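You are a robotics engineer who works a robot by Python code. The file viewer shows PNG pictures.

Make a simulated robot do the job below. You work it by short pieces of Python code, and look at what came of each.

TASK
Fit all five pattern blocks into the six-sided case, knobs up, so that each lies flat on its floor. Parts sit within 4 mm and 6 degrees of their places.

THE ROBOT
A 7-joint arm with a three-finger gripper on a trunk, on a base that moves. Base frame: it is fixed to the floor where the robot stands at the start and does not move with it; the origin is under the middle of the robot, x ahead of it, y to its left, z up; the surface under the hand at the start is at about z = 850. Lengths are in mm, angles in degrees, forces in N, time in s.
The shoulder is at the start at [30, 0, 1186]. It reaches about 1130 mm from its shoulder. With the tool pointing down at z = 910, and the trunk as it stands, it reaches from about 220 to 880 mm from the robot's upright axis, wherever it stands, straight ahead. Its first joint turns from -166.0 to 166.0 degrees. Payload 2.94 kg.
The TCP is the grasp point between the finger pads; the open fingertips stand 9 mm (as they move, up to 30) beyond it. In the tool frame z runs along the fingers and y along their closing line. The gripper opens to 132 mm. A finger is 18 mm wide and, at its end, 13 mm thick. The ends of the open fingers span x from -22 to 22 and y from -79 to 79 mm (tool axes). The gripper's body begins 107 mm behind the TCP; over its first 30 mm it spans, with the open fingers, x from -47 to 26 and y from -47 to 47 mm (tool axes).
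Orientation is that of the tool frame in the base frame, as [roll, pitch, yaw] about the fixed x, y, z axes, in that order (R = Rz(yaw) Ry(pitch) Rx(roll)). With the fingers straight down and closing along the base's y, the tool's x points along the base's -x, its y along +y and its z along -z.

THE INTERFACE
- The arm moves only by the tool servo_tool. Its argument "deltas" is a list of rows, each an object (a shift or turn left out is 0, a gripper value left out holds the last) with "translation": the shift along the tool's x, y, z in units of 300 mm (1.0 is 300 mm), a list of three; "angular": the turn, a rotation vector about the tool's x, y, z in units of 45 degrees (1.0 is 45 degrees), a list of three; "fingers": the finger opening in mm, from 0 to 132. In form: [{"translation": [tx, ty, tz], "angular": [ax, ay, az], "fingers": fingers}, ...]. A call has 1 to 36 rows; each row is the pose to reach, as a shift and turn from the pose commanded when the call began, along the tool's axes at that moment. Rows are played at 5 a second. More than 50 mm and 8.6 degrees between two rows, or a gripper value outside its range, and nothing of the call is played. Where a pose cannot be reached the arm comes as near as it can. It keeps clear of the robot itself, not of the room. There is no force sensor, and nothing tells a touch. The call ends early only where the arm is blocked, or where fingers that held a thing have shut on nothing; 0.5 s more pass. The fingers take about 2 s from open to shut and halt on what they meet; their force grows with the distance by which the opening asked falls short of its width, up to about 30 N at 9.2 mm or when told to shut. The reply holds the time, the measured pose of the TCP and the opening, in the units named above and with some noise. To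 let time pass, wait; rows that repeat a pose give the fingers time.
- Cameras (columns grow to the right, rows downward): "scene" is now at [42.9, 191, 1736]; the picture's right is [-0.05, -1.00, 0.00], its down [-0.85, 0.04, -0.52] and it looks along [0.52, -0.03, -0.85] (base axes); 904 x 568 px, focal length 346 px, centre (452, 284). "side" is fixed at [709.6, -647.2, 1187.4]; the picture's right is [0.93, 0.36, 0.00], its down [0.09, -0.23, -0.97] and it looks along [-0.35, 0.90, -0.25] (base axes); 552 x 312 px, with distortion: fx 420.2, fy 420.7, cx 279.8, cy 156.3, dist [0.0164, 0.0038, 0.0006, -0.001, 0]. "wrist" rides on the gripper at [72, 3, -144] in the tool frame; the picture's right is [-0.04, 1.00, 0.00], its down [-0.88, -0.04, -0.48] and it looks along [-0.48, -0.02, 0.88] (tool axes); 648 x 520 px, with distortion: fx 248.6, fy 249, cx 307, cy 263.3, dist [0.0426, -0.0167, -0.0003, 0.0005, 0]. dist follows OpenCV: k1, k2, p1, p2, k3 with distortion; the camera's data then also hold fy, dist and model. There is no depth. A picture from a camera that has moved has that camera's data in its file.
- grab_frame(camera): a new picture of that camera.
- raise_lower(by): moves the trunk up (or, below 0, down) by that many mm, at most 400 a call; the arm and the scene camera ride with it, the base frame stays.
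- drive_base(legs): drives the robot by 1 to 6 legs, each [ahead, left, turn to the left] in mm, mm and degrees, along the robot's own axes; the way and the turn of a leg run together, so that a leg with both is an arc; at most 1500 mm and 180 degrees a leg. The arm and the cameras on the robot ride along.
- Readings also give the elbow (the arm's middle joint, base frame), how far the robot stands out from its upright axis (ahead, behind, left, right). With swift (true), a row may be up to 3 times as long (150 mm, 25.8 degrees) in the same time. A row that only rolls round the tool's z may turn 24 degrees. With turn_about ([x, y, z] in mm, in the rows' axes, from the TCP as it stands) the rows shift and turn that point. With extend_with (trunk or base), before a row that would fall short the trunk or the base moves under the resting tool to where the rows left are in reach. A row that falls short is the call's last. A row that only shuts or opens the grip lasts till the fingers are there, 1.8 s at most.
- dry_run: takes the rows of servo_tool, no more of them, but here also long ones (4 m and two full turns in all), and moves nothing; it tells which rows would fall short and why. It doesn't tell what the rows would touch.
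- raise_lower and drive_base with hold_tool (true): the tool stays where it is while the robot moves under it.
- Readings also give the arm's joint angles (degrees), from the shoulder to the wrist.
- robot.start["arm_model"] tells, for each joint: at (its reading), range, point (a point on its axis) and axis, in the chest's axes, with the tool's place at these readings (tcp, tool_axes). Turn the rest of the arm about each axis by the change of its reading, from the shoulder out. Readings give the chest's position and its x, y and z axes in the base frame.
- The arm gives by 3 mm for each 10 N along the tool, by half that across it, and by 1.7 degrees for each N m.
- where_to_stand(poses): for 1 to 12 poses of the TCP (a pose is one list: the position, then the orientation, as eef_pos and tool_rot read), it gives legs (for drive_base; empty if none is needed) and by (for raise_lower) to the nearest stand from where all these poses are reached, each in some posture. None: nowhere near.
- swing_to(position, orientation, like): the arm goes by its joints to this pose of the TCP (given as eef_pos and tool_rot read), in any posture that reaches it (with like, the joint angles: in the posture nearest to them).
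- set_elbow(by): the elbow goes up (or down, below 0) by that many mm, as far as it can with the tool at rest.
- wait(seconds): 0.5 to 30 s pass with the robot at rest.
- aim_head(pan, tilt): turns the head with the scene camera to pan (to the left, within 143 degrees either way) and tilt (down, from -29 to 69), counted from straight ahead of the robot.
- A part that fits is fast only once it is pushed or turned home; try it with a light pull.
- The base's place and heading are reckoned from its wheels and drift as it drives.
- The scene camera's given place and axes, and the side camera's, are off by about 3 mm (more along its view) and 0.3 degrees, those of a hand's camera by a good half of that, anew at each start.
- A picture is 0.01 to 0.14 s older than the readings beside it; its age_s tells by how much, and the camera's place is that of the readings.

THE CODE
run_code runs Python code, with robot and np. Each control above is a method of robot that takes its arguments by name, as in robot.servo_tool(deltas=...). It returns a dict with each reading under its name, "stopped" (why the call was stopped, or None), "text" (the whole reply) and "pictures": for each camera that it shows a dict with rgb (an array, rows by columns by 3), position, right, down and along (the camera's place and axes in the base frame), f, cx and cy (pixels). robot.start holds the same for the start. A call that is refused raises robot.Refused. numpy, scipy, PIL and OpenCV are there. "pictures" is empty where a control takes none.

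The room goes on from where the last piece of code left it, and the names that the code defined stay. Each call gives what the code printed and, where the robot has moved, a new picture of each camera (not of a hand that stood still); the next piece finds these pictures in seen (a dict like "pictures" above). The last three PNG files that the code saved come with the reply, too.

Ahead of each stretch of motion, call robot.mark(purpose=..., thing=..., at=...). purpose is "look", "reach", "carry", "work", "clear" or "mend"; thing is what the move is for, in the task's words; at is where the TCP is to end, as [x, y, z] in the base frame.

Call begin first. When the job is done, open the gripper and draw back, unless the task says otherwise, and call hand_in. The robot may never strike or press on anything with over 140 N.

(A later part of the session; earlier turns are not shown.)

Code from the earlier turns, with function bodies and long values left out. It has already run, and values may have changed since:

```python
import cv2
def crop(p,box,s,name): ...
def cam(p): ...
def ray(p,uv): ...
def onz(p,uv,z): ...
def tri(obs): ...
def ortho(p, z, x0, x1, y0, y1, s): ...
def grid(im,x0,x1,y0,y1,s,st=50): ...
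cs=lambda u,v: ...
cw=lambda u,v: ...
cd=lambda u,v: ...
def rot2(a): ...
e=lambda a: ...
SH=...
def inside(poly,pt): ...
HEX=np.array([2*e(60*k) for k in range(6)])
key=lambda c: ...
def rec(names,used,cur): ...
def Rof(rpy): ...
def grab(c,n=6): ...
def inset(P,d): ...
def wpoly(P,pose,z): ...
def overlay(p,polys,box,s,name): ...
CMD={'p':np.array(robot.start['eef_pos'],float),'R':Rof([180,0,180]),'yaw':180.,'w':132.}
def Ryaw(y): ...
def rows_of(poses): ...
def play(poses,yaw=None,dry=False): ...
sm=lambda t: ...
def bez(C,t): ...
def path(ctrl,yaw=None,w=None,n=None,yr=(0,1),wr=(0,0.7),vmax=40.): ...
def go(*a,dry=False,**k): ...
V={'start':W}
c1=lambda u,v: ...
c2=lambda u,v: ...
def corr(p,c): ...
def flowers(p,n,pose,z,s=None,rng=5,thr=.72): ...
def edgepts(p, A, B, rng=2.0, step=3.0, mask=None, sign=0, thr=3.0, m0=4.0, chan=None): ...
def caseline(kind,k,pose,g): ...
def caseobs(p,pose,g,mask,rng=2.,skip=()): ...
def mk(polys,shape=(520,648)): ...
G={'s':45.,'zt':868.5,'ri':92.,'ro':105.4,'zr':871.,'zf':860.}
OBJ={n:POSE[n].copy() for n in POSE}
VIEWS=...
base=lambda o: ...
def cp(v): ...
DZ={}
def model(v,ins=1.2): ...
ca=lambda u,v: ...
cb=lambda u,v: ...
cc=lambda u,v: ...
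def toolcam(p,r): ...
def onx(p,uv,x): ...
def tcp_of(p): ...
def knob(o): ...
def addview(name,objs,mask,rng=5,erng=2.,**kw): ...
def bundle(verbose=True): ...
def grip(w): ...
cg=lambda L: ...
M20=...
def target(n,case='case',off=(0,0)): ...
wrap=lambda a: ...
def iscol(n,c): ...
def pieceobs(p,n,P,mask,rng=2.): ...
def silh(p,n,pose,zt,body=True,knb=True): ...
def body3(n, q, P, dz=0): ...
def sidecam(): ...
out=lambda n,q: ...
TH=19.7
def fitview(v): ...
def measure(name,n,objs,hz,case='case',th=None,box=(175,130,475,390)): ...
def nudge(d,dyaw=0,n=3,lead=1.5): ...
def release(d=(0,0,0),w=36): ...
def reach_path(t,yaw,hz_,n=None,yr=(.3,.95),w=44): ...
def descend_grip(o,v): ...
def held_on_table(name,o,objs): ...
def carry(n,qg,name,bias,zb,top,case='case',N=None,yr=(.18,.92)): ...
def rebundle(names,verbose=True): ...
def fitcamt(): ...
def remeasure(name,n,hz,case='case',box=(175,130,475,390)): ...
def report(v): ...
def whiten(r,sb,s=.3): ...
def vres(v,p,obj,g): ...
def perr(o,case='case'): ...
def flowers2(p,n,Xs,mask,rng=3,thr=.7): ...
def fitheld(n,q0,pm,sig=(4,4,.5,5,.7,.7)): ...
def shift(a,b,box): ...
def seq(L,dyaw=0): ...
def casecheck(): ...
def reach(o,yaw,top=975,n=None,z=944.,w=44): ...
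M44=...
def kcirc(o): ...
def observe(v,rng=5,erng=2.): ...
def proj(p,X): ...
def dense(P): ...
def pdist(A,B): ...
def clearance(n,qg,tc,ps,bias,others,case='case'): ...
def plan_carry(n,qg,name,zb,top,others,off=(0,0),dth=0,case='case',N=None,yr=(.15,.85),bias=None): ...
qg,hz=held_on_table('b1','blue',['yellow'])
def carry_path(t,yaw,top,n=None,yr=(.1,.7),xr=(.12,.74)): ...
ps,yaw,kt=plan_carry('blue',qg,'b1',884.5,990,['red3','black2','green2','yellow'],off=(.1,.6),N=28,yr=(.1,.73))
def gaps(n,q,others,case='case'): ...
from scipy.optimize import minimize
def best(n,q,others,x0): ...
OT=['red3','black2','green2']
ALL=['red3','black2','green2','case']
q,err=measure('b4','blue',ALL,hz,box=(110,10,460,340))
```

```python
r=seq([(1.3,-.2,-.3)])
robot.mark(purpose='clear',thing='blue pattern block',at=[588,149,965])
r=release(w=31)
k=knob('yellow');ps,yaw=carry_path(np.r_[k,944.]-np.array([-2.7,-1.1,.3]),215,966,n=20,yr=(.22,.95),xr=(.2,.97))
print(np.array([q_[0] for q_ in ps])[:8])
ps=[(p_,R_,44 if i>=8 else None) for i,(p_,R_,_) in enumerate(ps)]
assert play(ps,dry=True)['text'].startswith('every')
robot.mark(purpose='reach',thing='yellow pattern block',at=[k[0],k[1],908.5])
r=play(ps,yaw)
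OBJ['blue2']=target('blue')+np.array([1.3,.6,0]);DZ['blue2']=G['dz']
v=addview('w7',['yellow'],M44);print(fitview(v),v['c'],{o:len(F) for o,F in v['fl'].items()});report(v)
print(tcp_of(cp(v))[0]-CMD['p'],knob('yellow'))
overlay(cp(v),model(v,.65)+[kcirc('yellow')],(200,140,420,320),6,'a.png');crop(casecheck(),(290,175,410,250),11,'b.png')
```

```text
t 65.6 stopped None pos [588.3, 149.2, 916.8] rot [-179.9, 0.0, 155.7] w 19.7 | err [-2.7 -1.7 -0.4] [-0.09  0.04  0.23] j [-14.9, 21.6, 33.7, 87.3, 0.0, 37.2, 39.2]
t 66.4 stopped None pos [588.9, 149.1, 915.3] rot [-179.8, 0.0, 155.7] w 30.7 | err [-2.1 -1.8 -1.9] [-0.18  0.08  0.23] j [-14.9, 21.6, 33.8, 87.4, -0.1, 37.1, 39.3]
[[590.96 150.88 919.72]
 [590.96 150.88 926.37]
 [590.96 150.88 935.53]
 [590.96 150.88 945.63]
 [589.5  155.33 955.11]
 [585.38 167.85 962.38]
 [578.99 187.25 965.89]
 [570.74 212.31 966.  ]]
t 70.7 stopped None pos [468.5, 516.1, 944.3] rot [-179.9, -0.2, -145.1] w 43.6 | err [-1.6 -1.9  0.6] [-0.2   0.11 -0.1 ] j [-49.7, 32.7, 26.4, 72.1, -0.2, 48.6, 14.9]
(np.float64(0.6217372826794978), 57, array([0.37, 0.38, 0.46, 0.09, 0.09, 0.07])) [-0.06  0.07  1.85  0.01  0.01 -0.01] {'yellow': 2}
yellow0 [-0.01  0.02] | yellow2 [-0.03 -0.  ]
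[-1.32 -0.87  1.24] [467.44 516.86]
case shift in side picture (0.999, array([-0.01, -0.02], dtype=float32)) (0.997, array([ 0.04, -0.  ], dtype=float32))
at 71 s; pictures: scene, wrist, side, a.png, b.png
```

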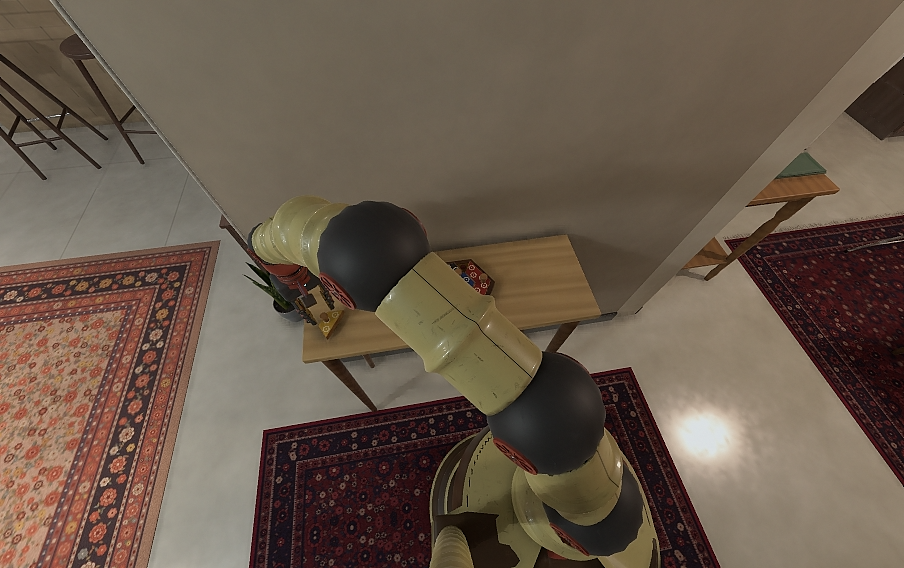

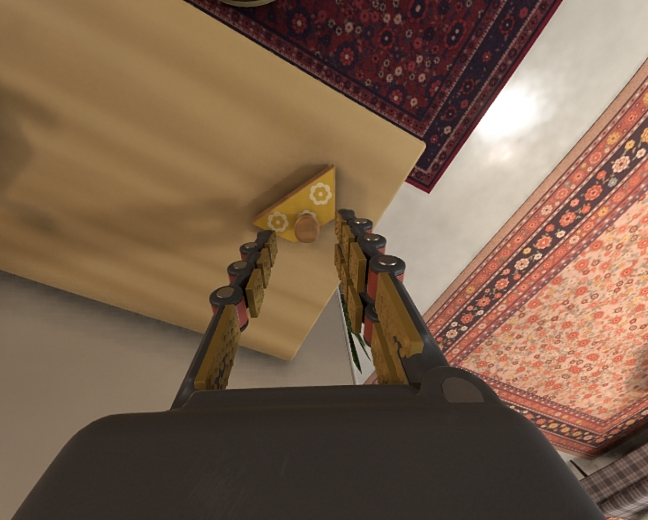

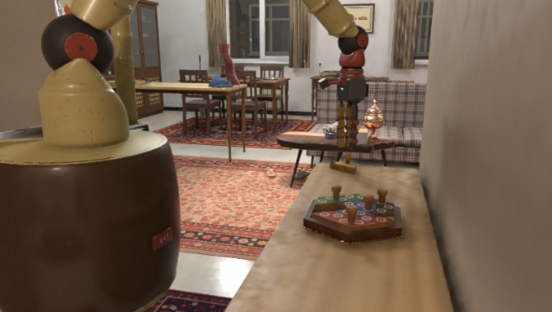

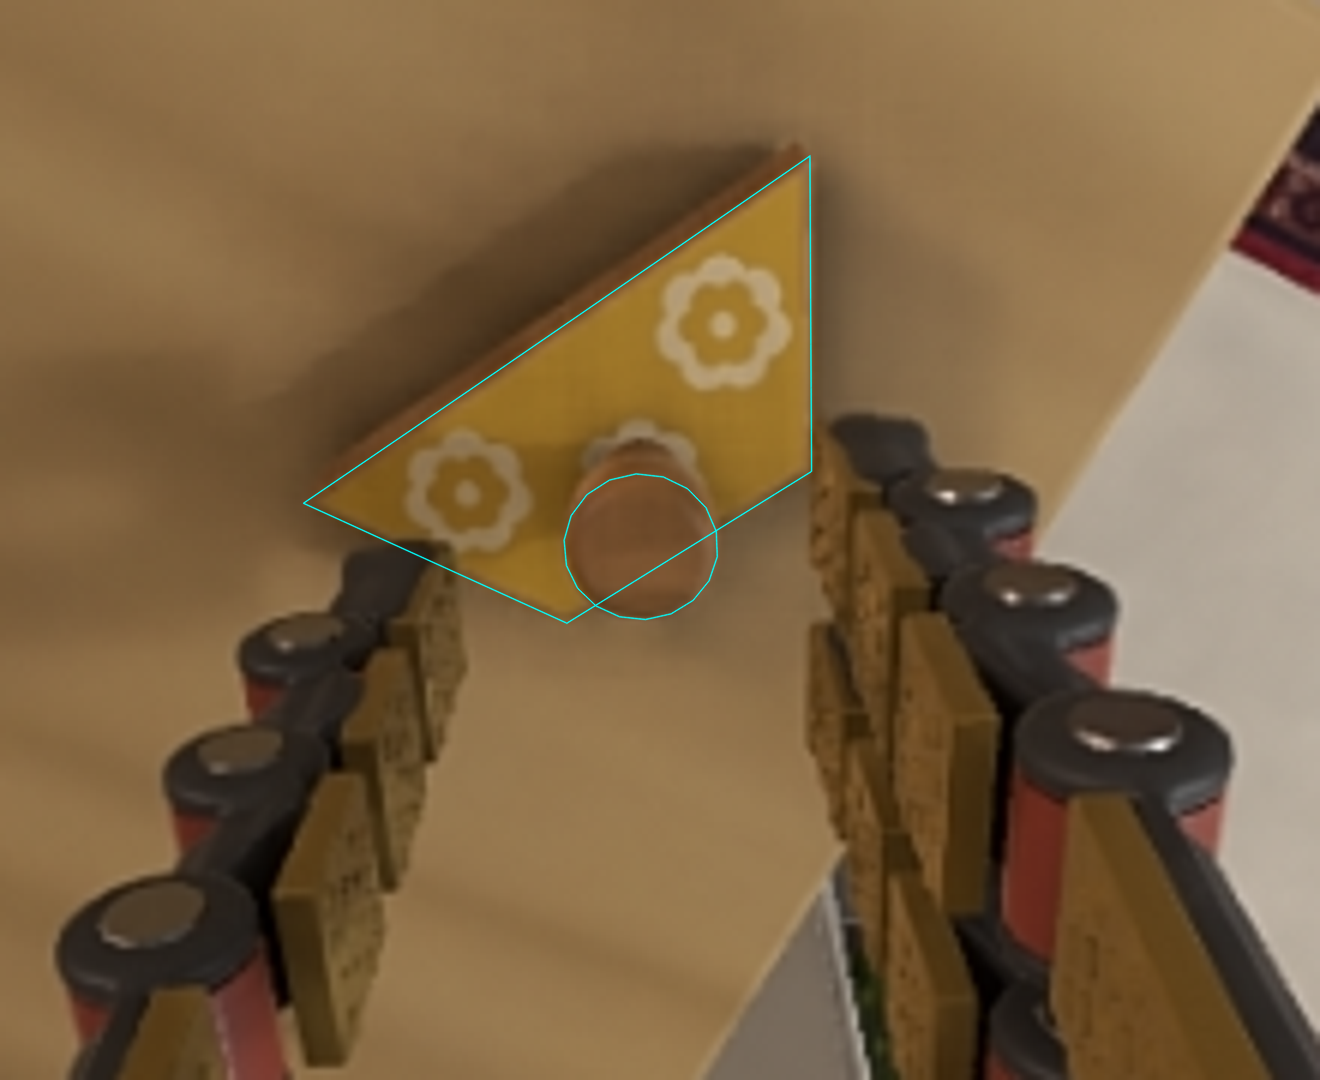

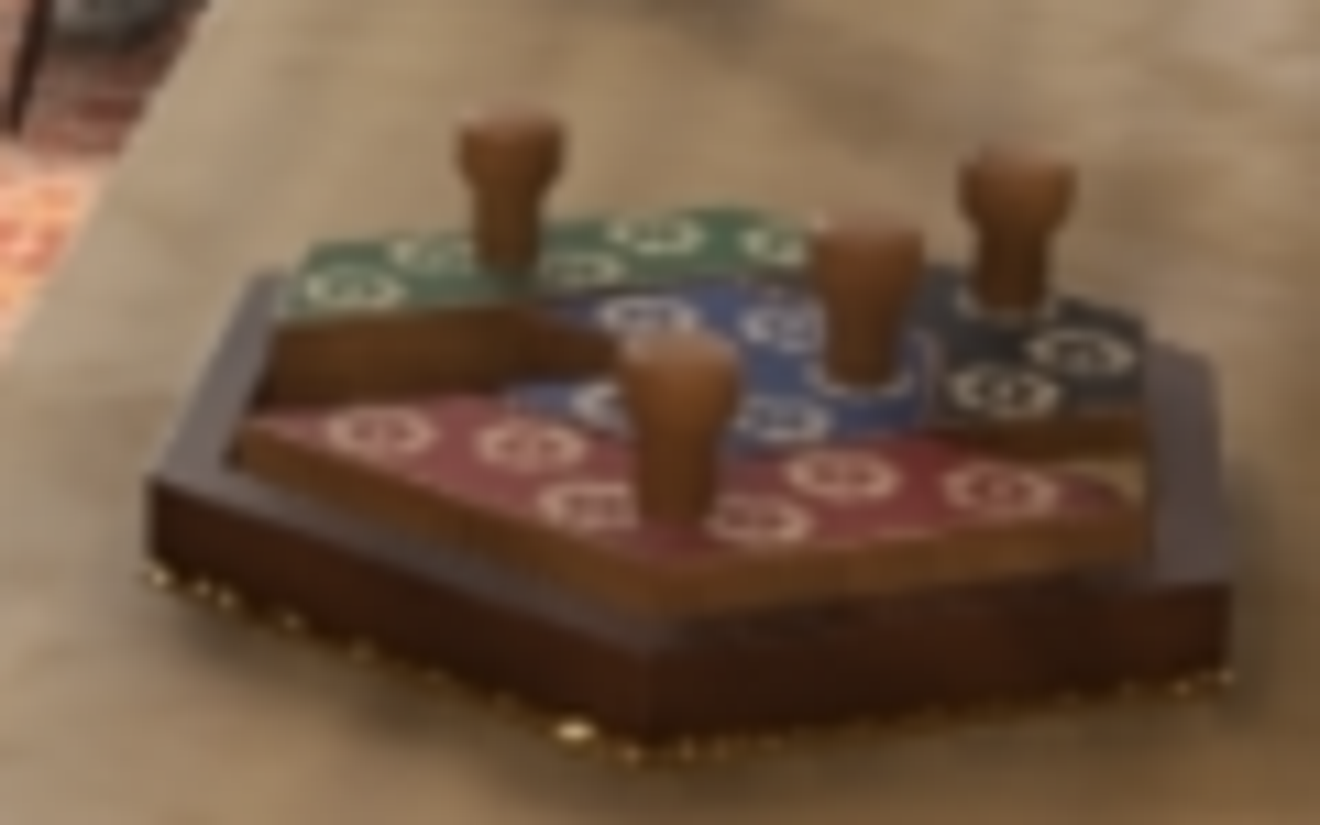

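```python
r=descend_grip('yellow',v)
u=dict(p=grab('wrist'),cam='wrist',objs=['yellow'],mask=M20,c=np.zeros(6));V['y1']=u
p=cp(u);tc=tcp_of(p)[0]
qg=fitheld('yellow',np.r_[knob('yellow'),G['zt'],OBJ['yellow'][2],0,0],[(p,M20)],sig=(3,3,1,5,.3,.3));hz=tc[2]-qg[2];print(tc,hz)
overlay(p,[body3('yellow',qg,inset(SH['yellow']*46,.65))],(200,140,420,320),6,'a.png')
BIAS=np.array([-1.9,-2.3,1.2])
OT=['red3','black2','green2','blue2']
ps,yaw,kt=plan_carry('yellow',qg,'y1',884.5,988,OT,off=(.3,.3),N=28,yr=(.1,.72))
print(np.linalg.norm(np.diff([q_[0] for q_ in ps],axis=0),axis=1).max())
```

```text
move [ -1.38  -0.23 -36.16]
t 73.6 stopped None pos [465.7, 515.3, 907.9] rot [179.8, 0.1, -145.1] w 20.4 | err [-3.1 -2.4  0.4] [ 0.22  0.03 -0.1 ] j [-49.7, 34.9, 27.8, 71.8, 0.2, 45.1, 14.7]
held yellow [466.8  516.61 870.64 -24.37  -0.03  -0.03] sd [0.26 0.21 0.72 0.12 0.3  0.3 ] rms 0.35 0 [(0, 32), (1, 3), (3, 6)]
[466.38 515.95 908.15] 37.50759104421445
28 yaw 276.56887255577055 [508.22 138.16 941.71] every row is in reach
911:228.4rim 917:228.4rim 926:228.4rim 937:227.1rim 948:219.9rim 960:207.1rim 971:189.7rim 980:168.6rim 987:144.2rim 989:117.5rim 989:89.2rim 989:61.7rim 989:52.3green2 989:44.1green2K 989:22.3green2K 989:22.3green2K 989:22.3green2K 988:20.8green2K 984:17.5green2K 980:12.9green2K 974:14.0green2K 968:14.0green2K 962:14.0green2K 956:14.0green2K 950:13.2blue2 946:8.8blue2 943:5.9blue2 942:4.8blue2
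32.6646546104175
at 74 s; pictures: scene, wrist, side, a.png
```

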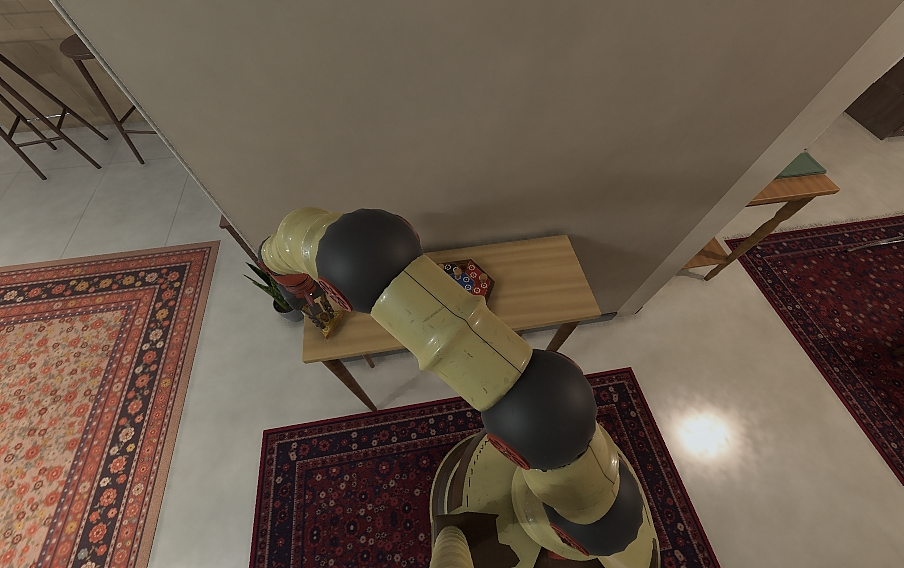

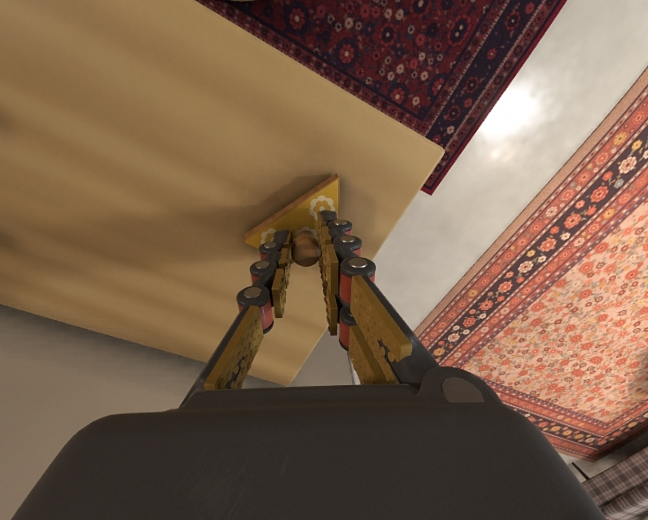

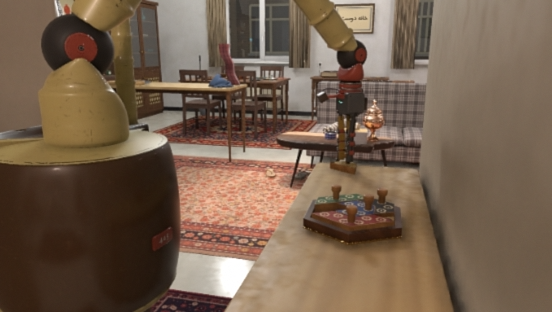

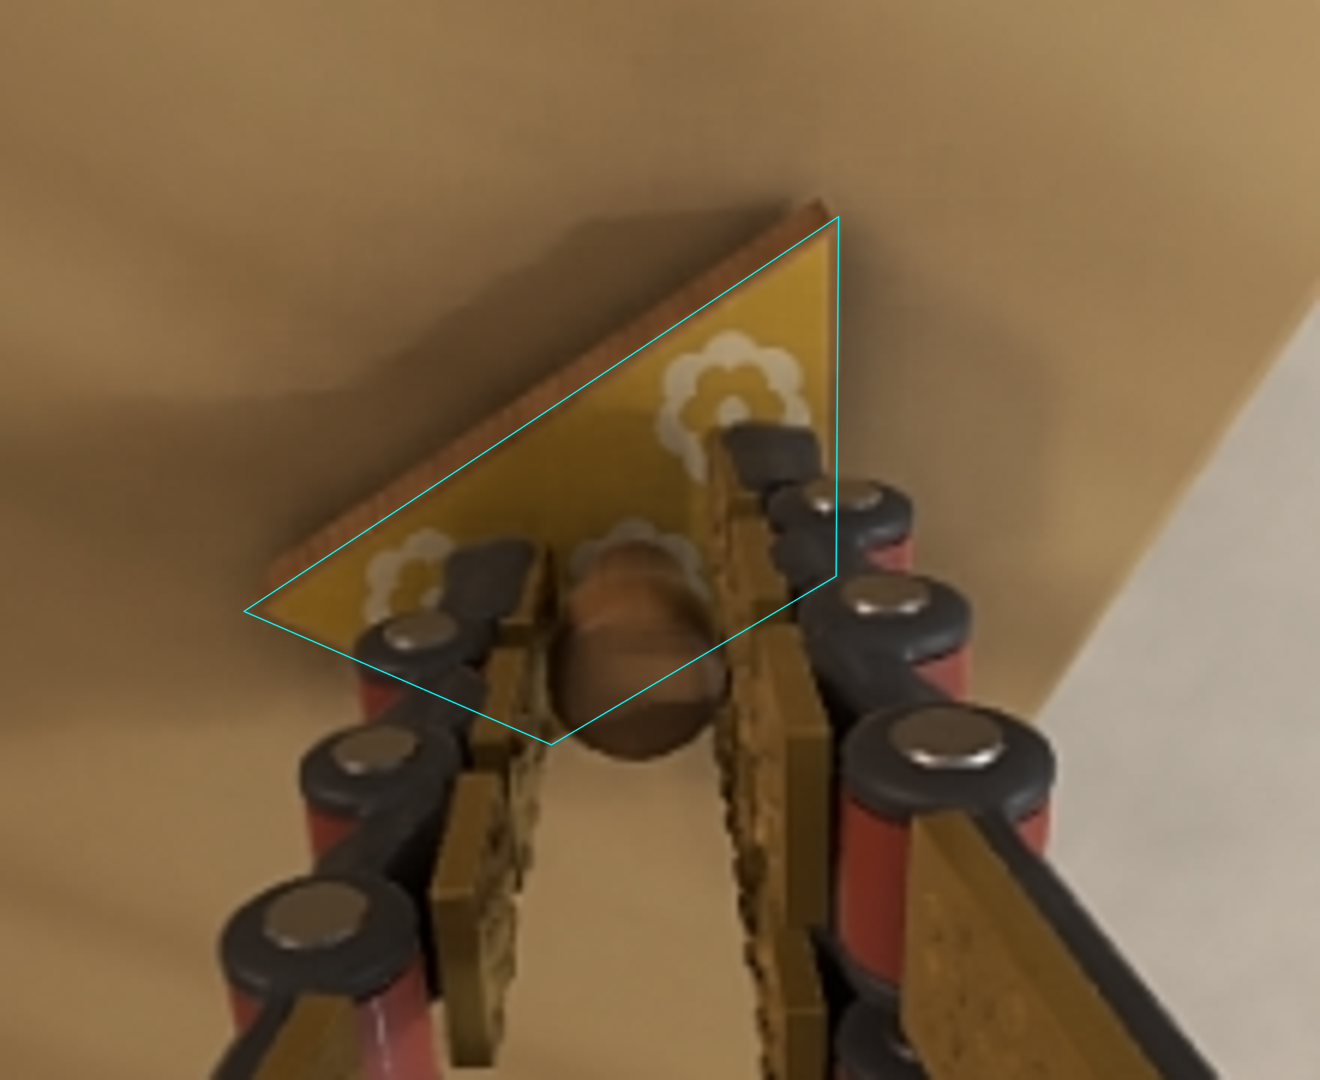

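```python
hz=38.2
robot.mark(purpose='carry',thing='yellow pattern block',at=[kt[0],kt[1],918.])
r=play(ps,yaw)
ALL=OT+['case']
q,err=measure('y2','yellow',ALL,hz,box=(90,30,440,360))
VIEWS['y2']=V['y2'];rebundle(['y2']);print([perr(o) for o in OT]);report(V['y2'])
q,err=remeasure('y2','yellow',hz,box=(90,30,440,360));d=best('yellow',q,OT,-err)
```

```text
t 79.6 stopped None pos [507.8, 139.1, 940.4] rot [180.0, -0.2, -83.5] w 20.4 | err [-2.3 -1.4 -0.1] [-0.2  -0.02 -0.07] j [-16.1, 9.9, 37.4, 99.4, -0.3, 33.1, -80.1]
view [ 1.02 -0.22 -0.37 -0.   -0.02 -0.04] (np.float64(0.7166430044258044), 238, array([0.24, 0.24, 0.14, 0.06, 0.06, 0.04])) {'red3': 5, 'black2': 3, 'green2': 0, 'blue2': 3}
tcp [507.37 138.47 940.74] bias [-2.75 -1.99  0.23]
held yellow [507.21 139.14 903.41  36.82   0.13  -0.73] sd [0.18 0.32 0.97 0.21 0.71 0.98] rms 0.5 0 [(0, 32), (1, 3), (3, 6)]
ERR [-0.24  0.44 -0.38] bottom over rim 13.5 over floor 24.5
{'s': 46.01, 'zt': 869.9, 'ri': 92.64, 'ro': 106.49, 'zr': 870.33, 'zf': 859.29, 'ci': 1.8, 'dz': 9.87}
{'green': [543.32, -109.63, -119.99], 'yellow': [456.48, 492.56, -24.16], 'black': [668.99, -38.05, 65.27], 'blue': [603.63, 416.64, -34.57], 'red': [502.62, 341.59, 186.68], 'red1': [528.48, 408.05, 190.09], 'case': [560.17, 145.4, -22.78], 'red2': [566.77, 99.88, 277.67], 'red3': [567.07, 99.41, 277.14], 'black2': [597.88, 174.06, 276.98], 'green2': [511.11, 209.77, 37.18], 'blue2': [562.23, 145.93, 217.47]}
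[ 0.5  -0.74 -1.54 -0.04 -0.2  -0.14]
w7 [-0.11 -0.02  1.74  0.01  0.01 -0.  ] {'yellow': 2} 51 rms 0.67
y2 [ 0.88 -0.3  -0.43  0.02 -0.03 -0.03] {'red3': 5, 'black2': 3, 'green2': 0, 'blue2': 3} 234 rms 0.48
[array([ 1.09, -0.34, -0.08]), array([ 1.18,  0.79, -0.24]), array([-0.87,  0.91, -0.04]), array([2.05, 0.65, 0.25])]
ot0 n33 -0.01±0.06 | ot2 n3 -0.25±0.03 | ot3 n15 0.19±0.14 | ot5 n33 -0.04±0.09 | red30 [-0.01  0.01] | red31 [-0.04  0.04] | red32 [ 0.01 -0.02] | red33 [-0.04 -0.01] | red35 [ 0.07 -0.01] | black21 [-0.03  0.07] | black22 [-0.03  0.08] | black23 [-0.16 -0.01] | blue21 [-0.    0.04] | blue22 [0.   0.01] | blue24 [ 0.   -0.03]
held yellow [507.3  139.11 903.52  36.85   0.13  -0.74] sd [0.18 0.34 1.1  0.22 0.71 1.02] rms 0.51 0 [(0, 32), (1, 3), (3, 6)]
ERR [-0.17  0.4  -0.37] bottom over rim 13.5 top over seated 23.8
gaps now {'red3': 2.53, 'black2': 42.25, 'green2': 2.16, 'blue2': 1.99, 'wall': 1.04} best move [ 0.61 -0.2   0.39] gap 1.9146679271565232
at 80 s; pictures: scene, wrist, side, a.png, b.png
```

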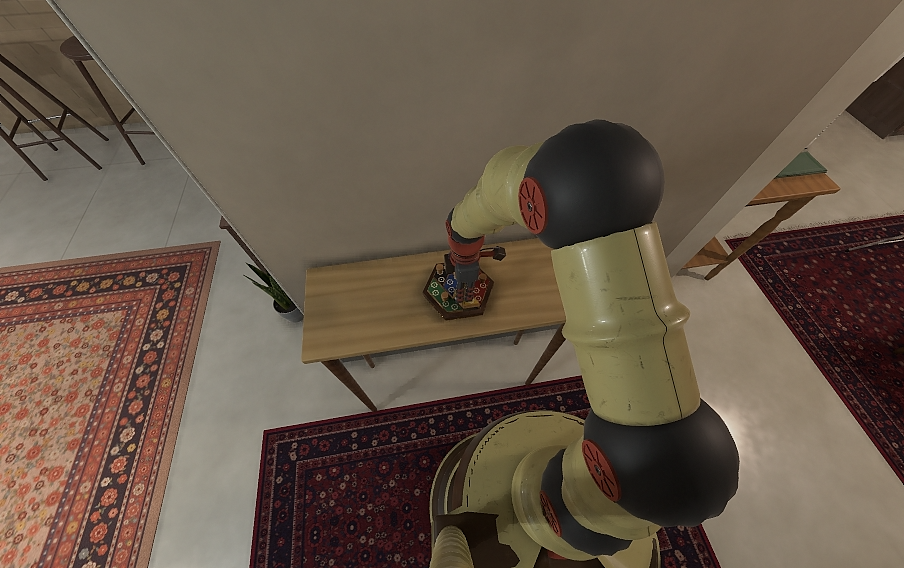

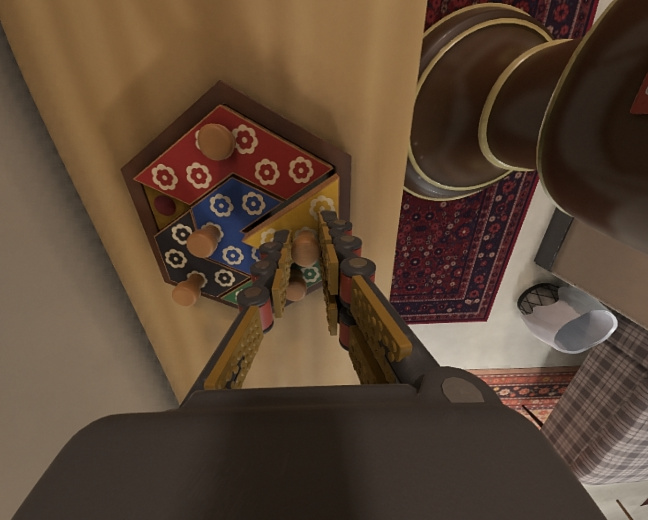

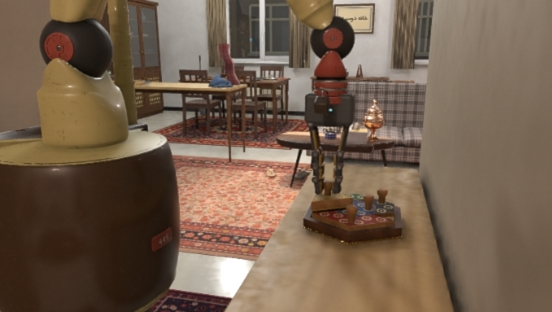

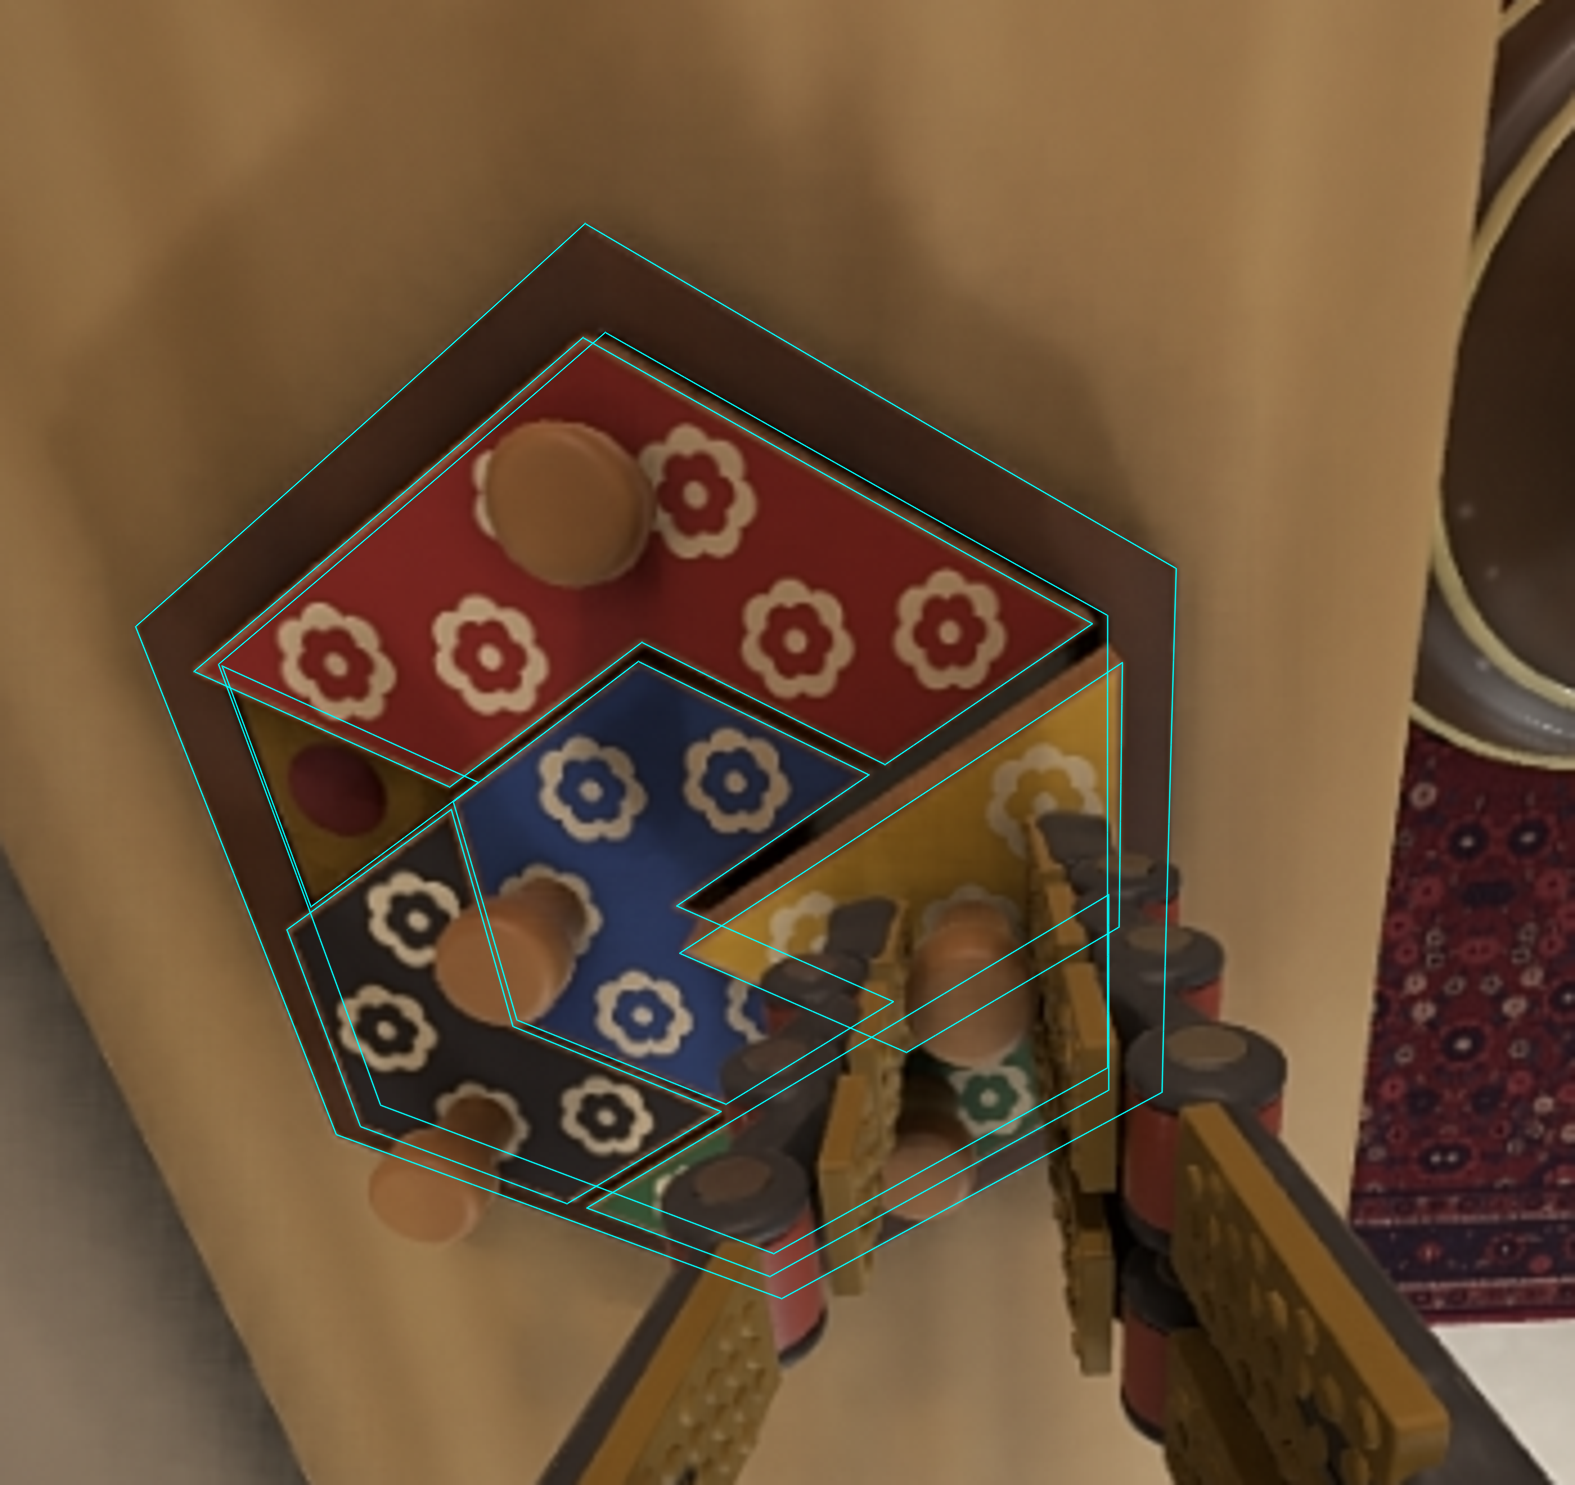

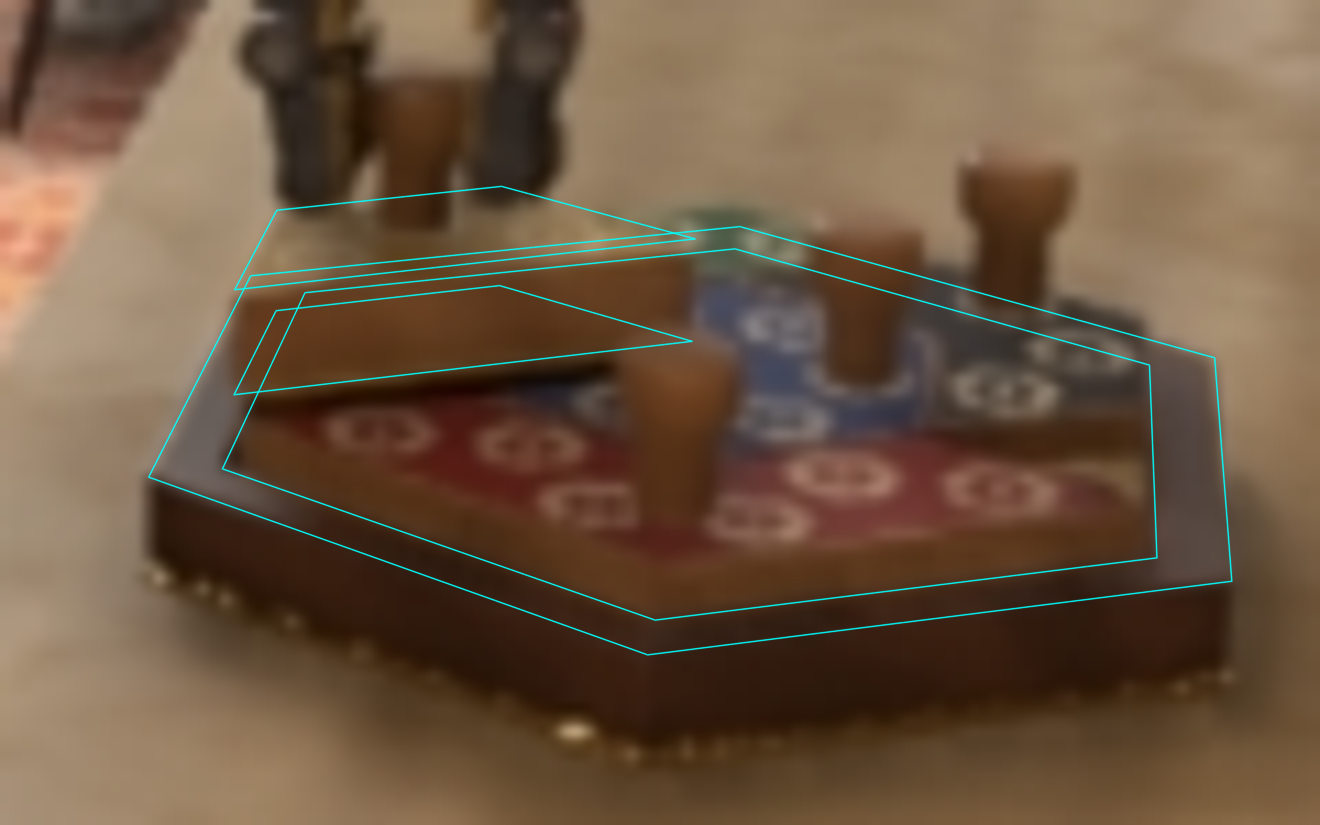

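```python
r=seq([(.8,-.6,-.3),(.8,-.6,-2.5),(.8,-.6,-6),(.8,-.6,-9)],.35)
q,err=measure('y3','yellow',ALL,hz,box=(90,30,440,360));print(gaps('yellow',q,OT),'top over seated',q[2]-G['zt']-G['dz'])
```

```text
t 80.8 stopped None pos [509.4, 135.4, 930.6] rot [-180.0, -0.1, -83.0] w 20.4 | err [-1.5 -4.5 -0.9] [-0.1  -0.01  0.08] j [-16.0, 10.7, 37.7, 99.0, -0.4, 32.3, -80.7]
view [ 0.77 -1.21 -0.55  0.01 -0.03 -0.03] (np.float64(0.44527445817639527), 224, array([0.22, 0.22, 0.13, 0.06, 0.06, 0.04])) {'red3': 5, 'black2': 2, 'green2': 0, 'blue2': 3}
tcp [508.64 137.72 931.97] bias [-2.28 -2.14  0.46]
held yellow [508.47 138.09 895.21  37.42   0.13  -0.68] sd [0.18 0.34 1.09 0.21 0.71 0.97] rms 0.58 0 [(0, 32), (1, 3), (3, 6)]
ERR [ 1.   -0.62  0.2 ] bottom over rim 5.2 over floor 16.2
{'red3': 0.7995282952692827, 'black2': 41.726324015886114, 'green2': 3.692818085245678, 'blue2': 1.0936940105750224, 'wall': 1.7969710882671808} top over seated 15.445628726329007
at 81 s; pictures: scene, wrist, side, a.png, b.png
```

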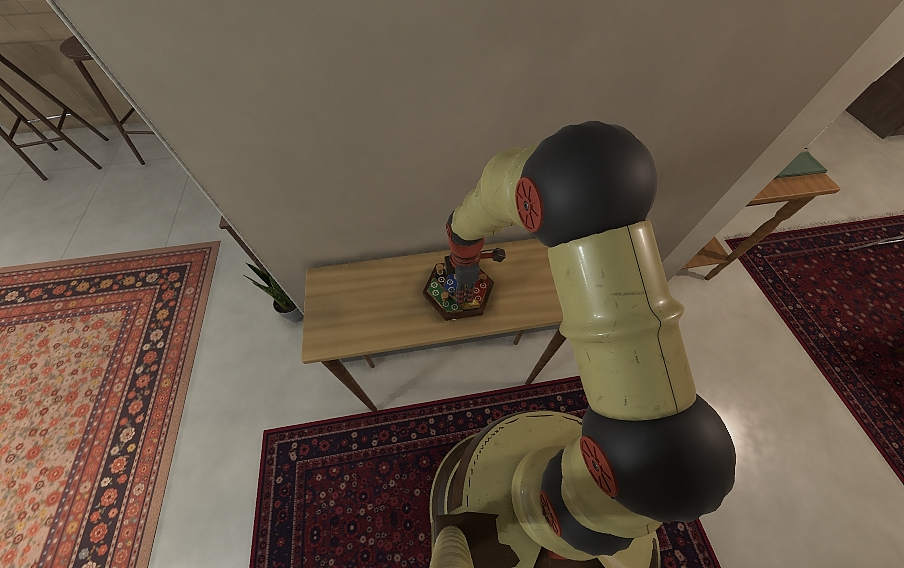

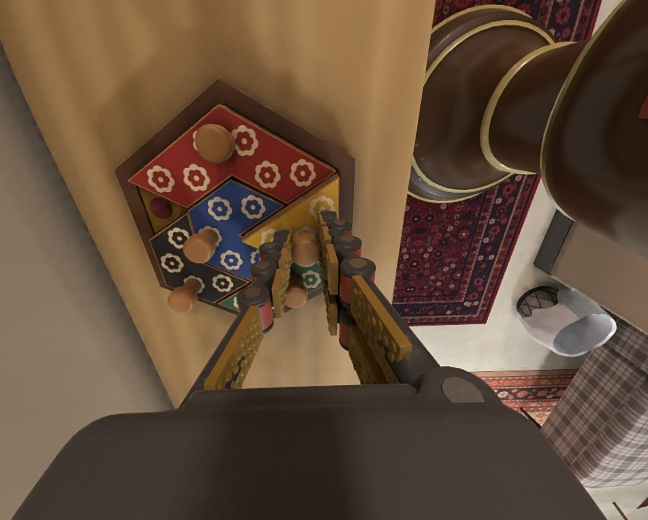

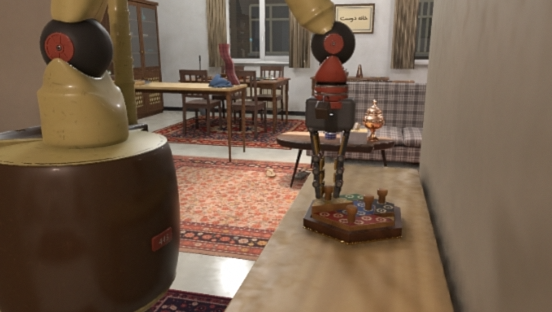

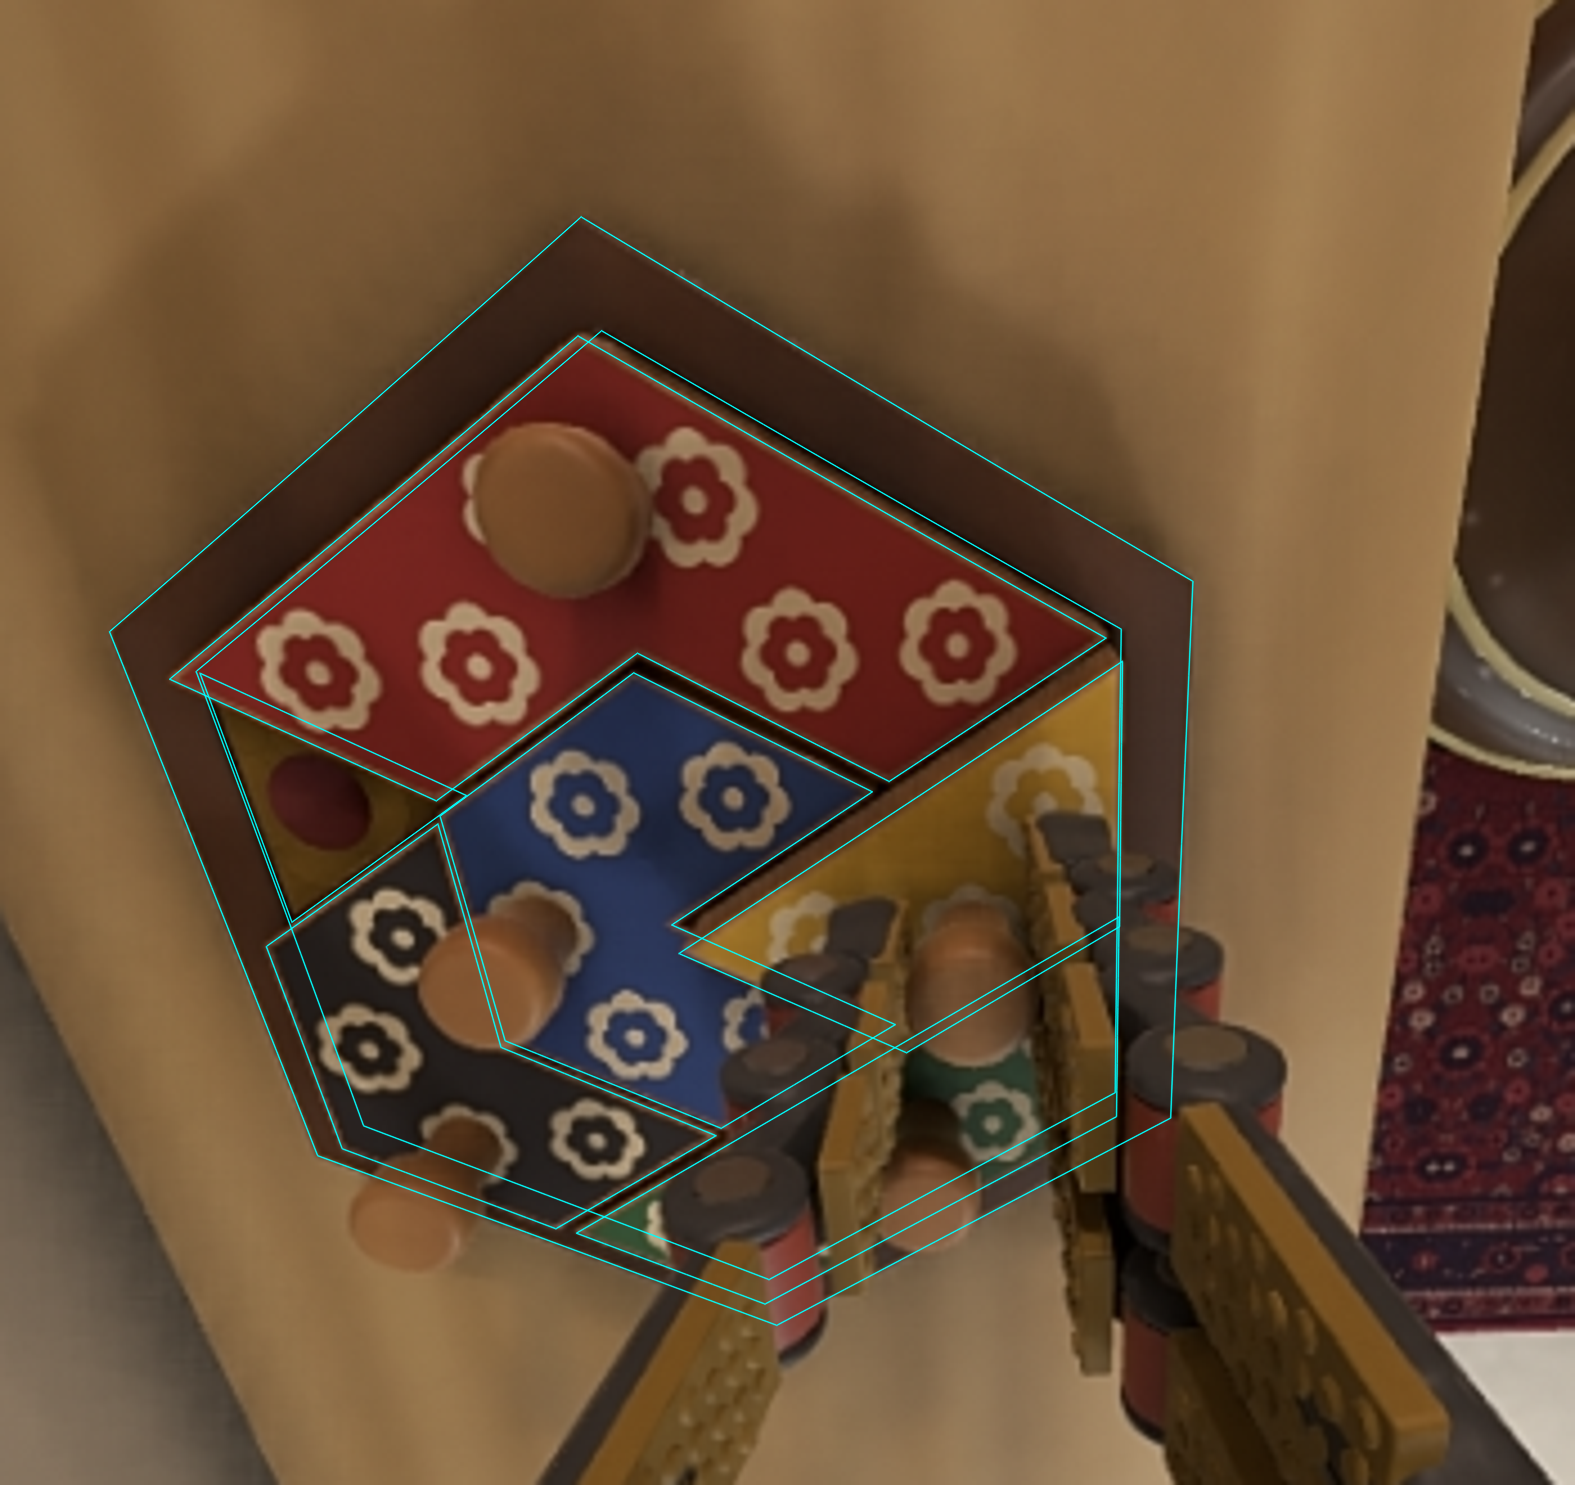

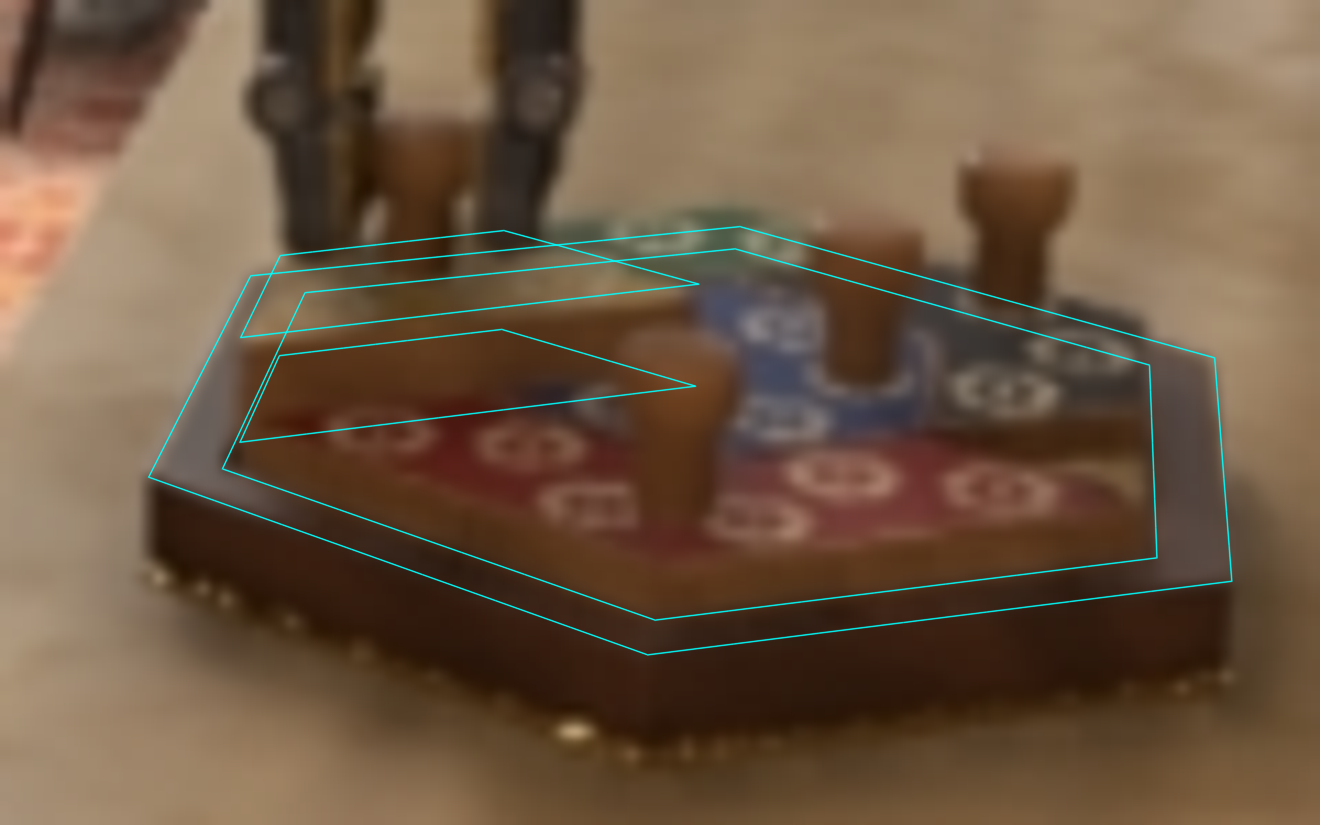

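```python
r=seq([(0,.1,-2),(0,.2,-6.5),(0,.2,-11),(0,.2,-13.5),(0,.2,-14.6)])
q,err=measure('y4','yellow',ALL,38.5,box=(70,30,420,360));print(gaps('yellow',q,OT),'top over seated',q[2]-G['zt']-G['dz'])
crop(V['y4']['p'],(80,50,400,340),4.8,'a.png');crop(casecheck(),(290,175,410,250),11,'b.png')
```

```text
t 81.9 stopped None pos [508.5, 136.9, 917.5] rot [-180.0, -0.1, -83.0] w 20.4 | err [-2.4 -3.2  0.6] [-0.1  -0.01  0.08] j [-16.0, 11.8, 38.5, 98.6, -0.4, 30.8, -80.6]
view [ 0.62  0.28  0.67  0.07  0.   -0.09] (np.float64(0.44514736798429216), 227, array([0.17, 0.2 , 0.1 , 0.05, 0.05, 0.03])) {'red3': 5, 'black2': 2, 'green2': 1, 'blue2': 3}
tcp [508.34 137.65 918.5 ] bias [-2.58 -2.41  1.6 ]
held yellow [508.37 137.49 883.12  37.52   0.07  -0.41] sd [0.17 0.34 0.99 0.19 0.7  0.79] rms 1.07 0 [(0, 32), (1, 3), (3, 6)]
ERR [ 0.9  -1.22  0.3 ] bottom over rim -6.9 over floor 4.1
{'red3': 0.3428564666571705, 'black2': 41.99259981683994, 'green2': 4.0376465883665436, 'blue2': 0.7494862665226519, 'wall': 1.1433010404246733} top over seated 3.3504612689312143
case shift in side picture (0.99, array([ 0.04, -0.18], dtype=float32)) (0.997, array([-0.01,  0.03], dtype=float32))
at 82 s; pictures: scene, wrist, side, a.png, b.png
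```

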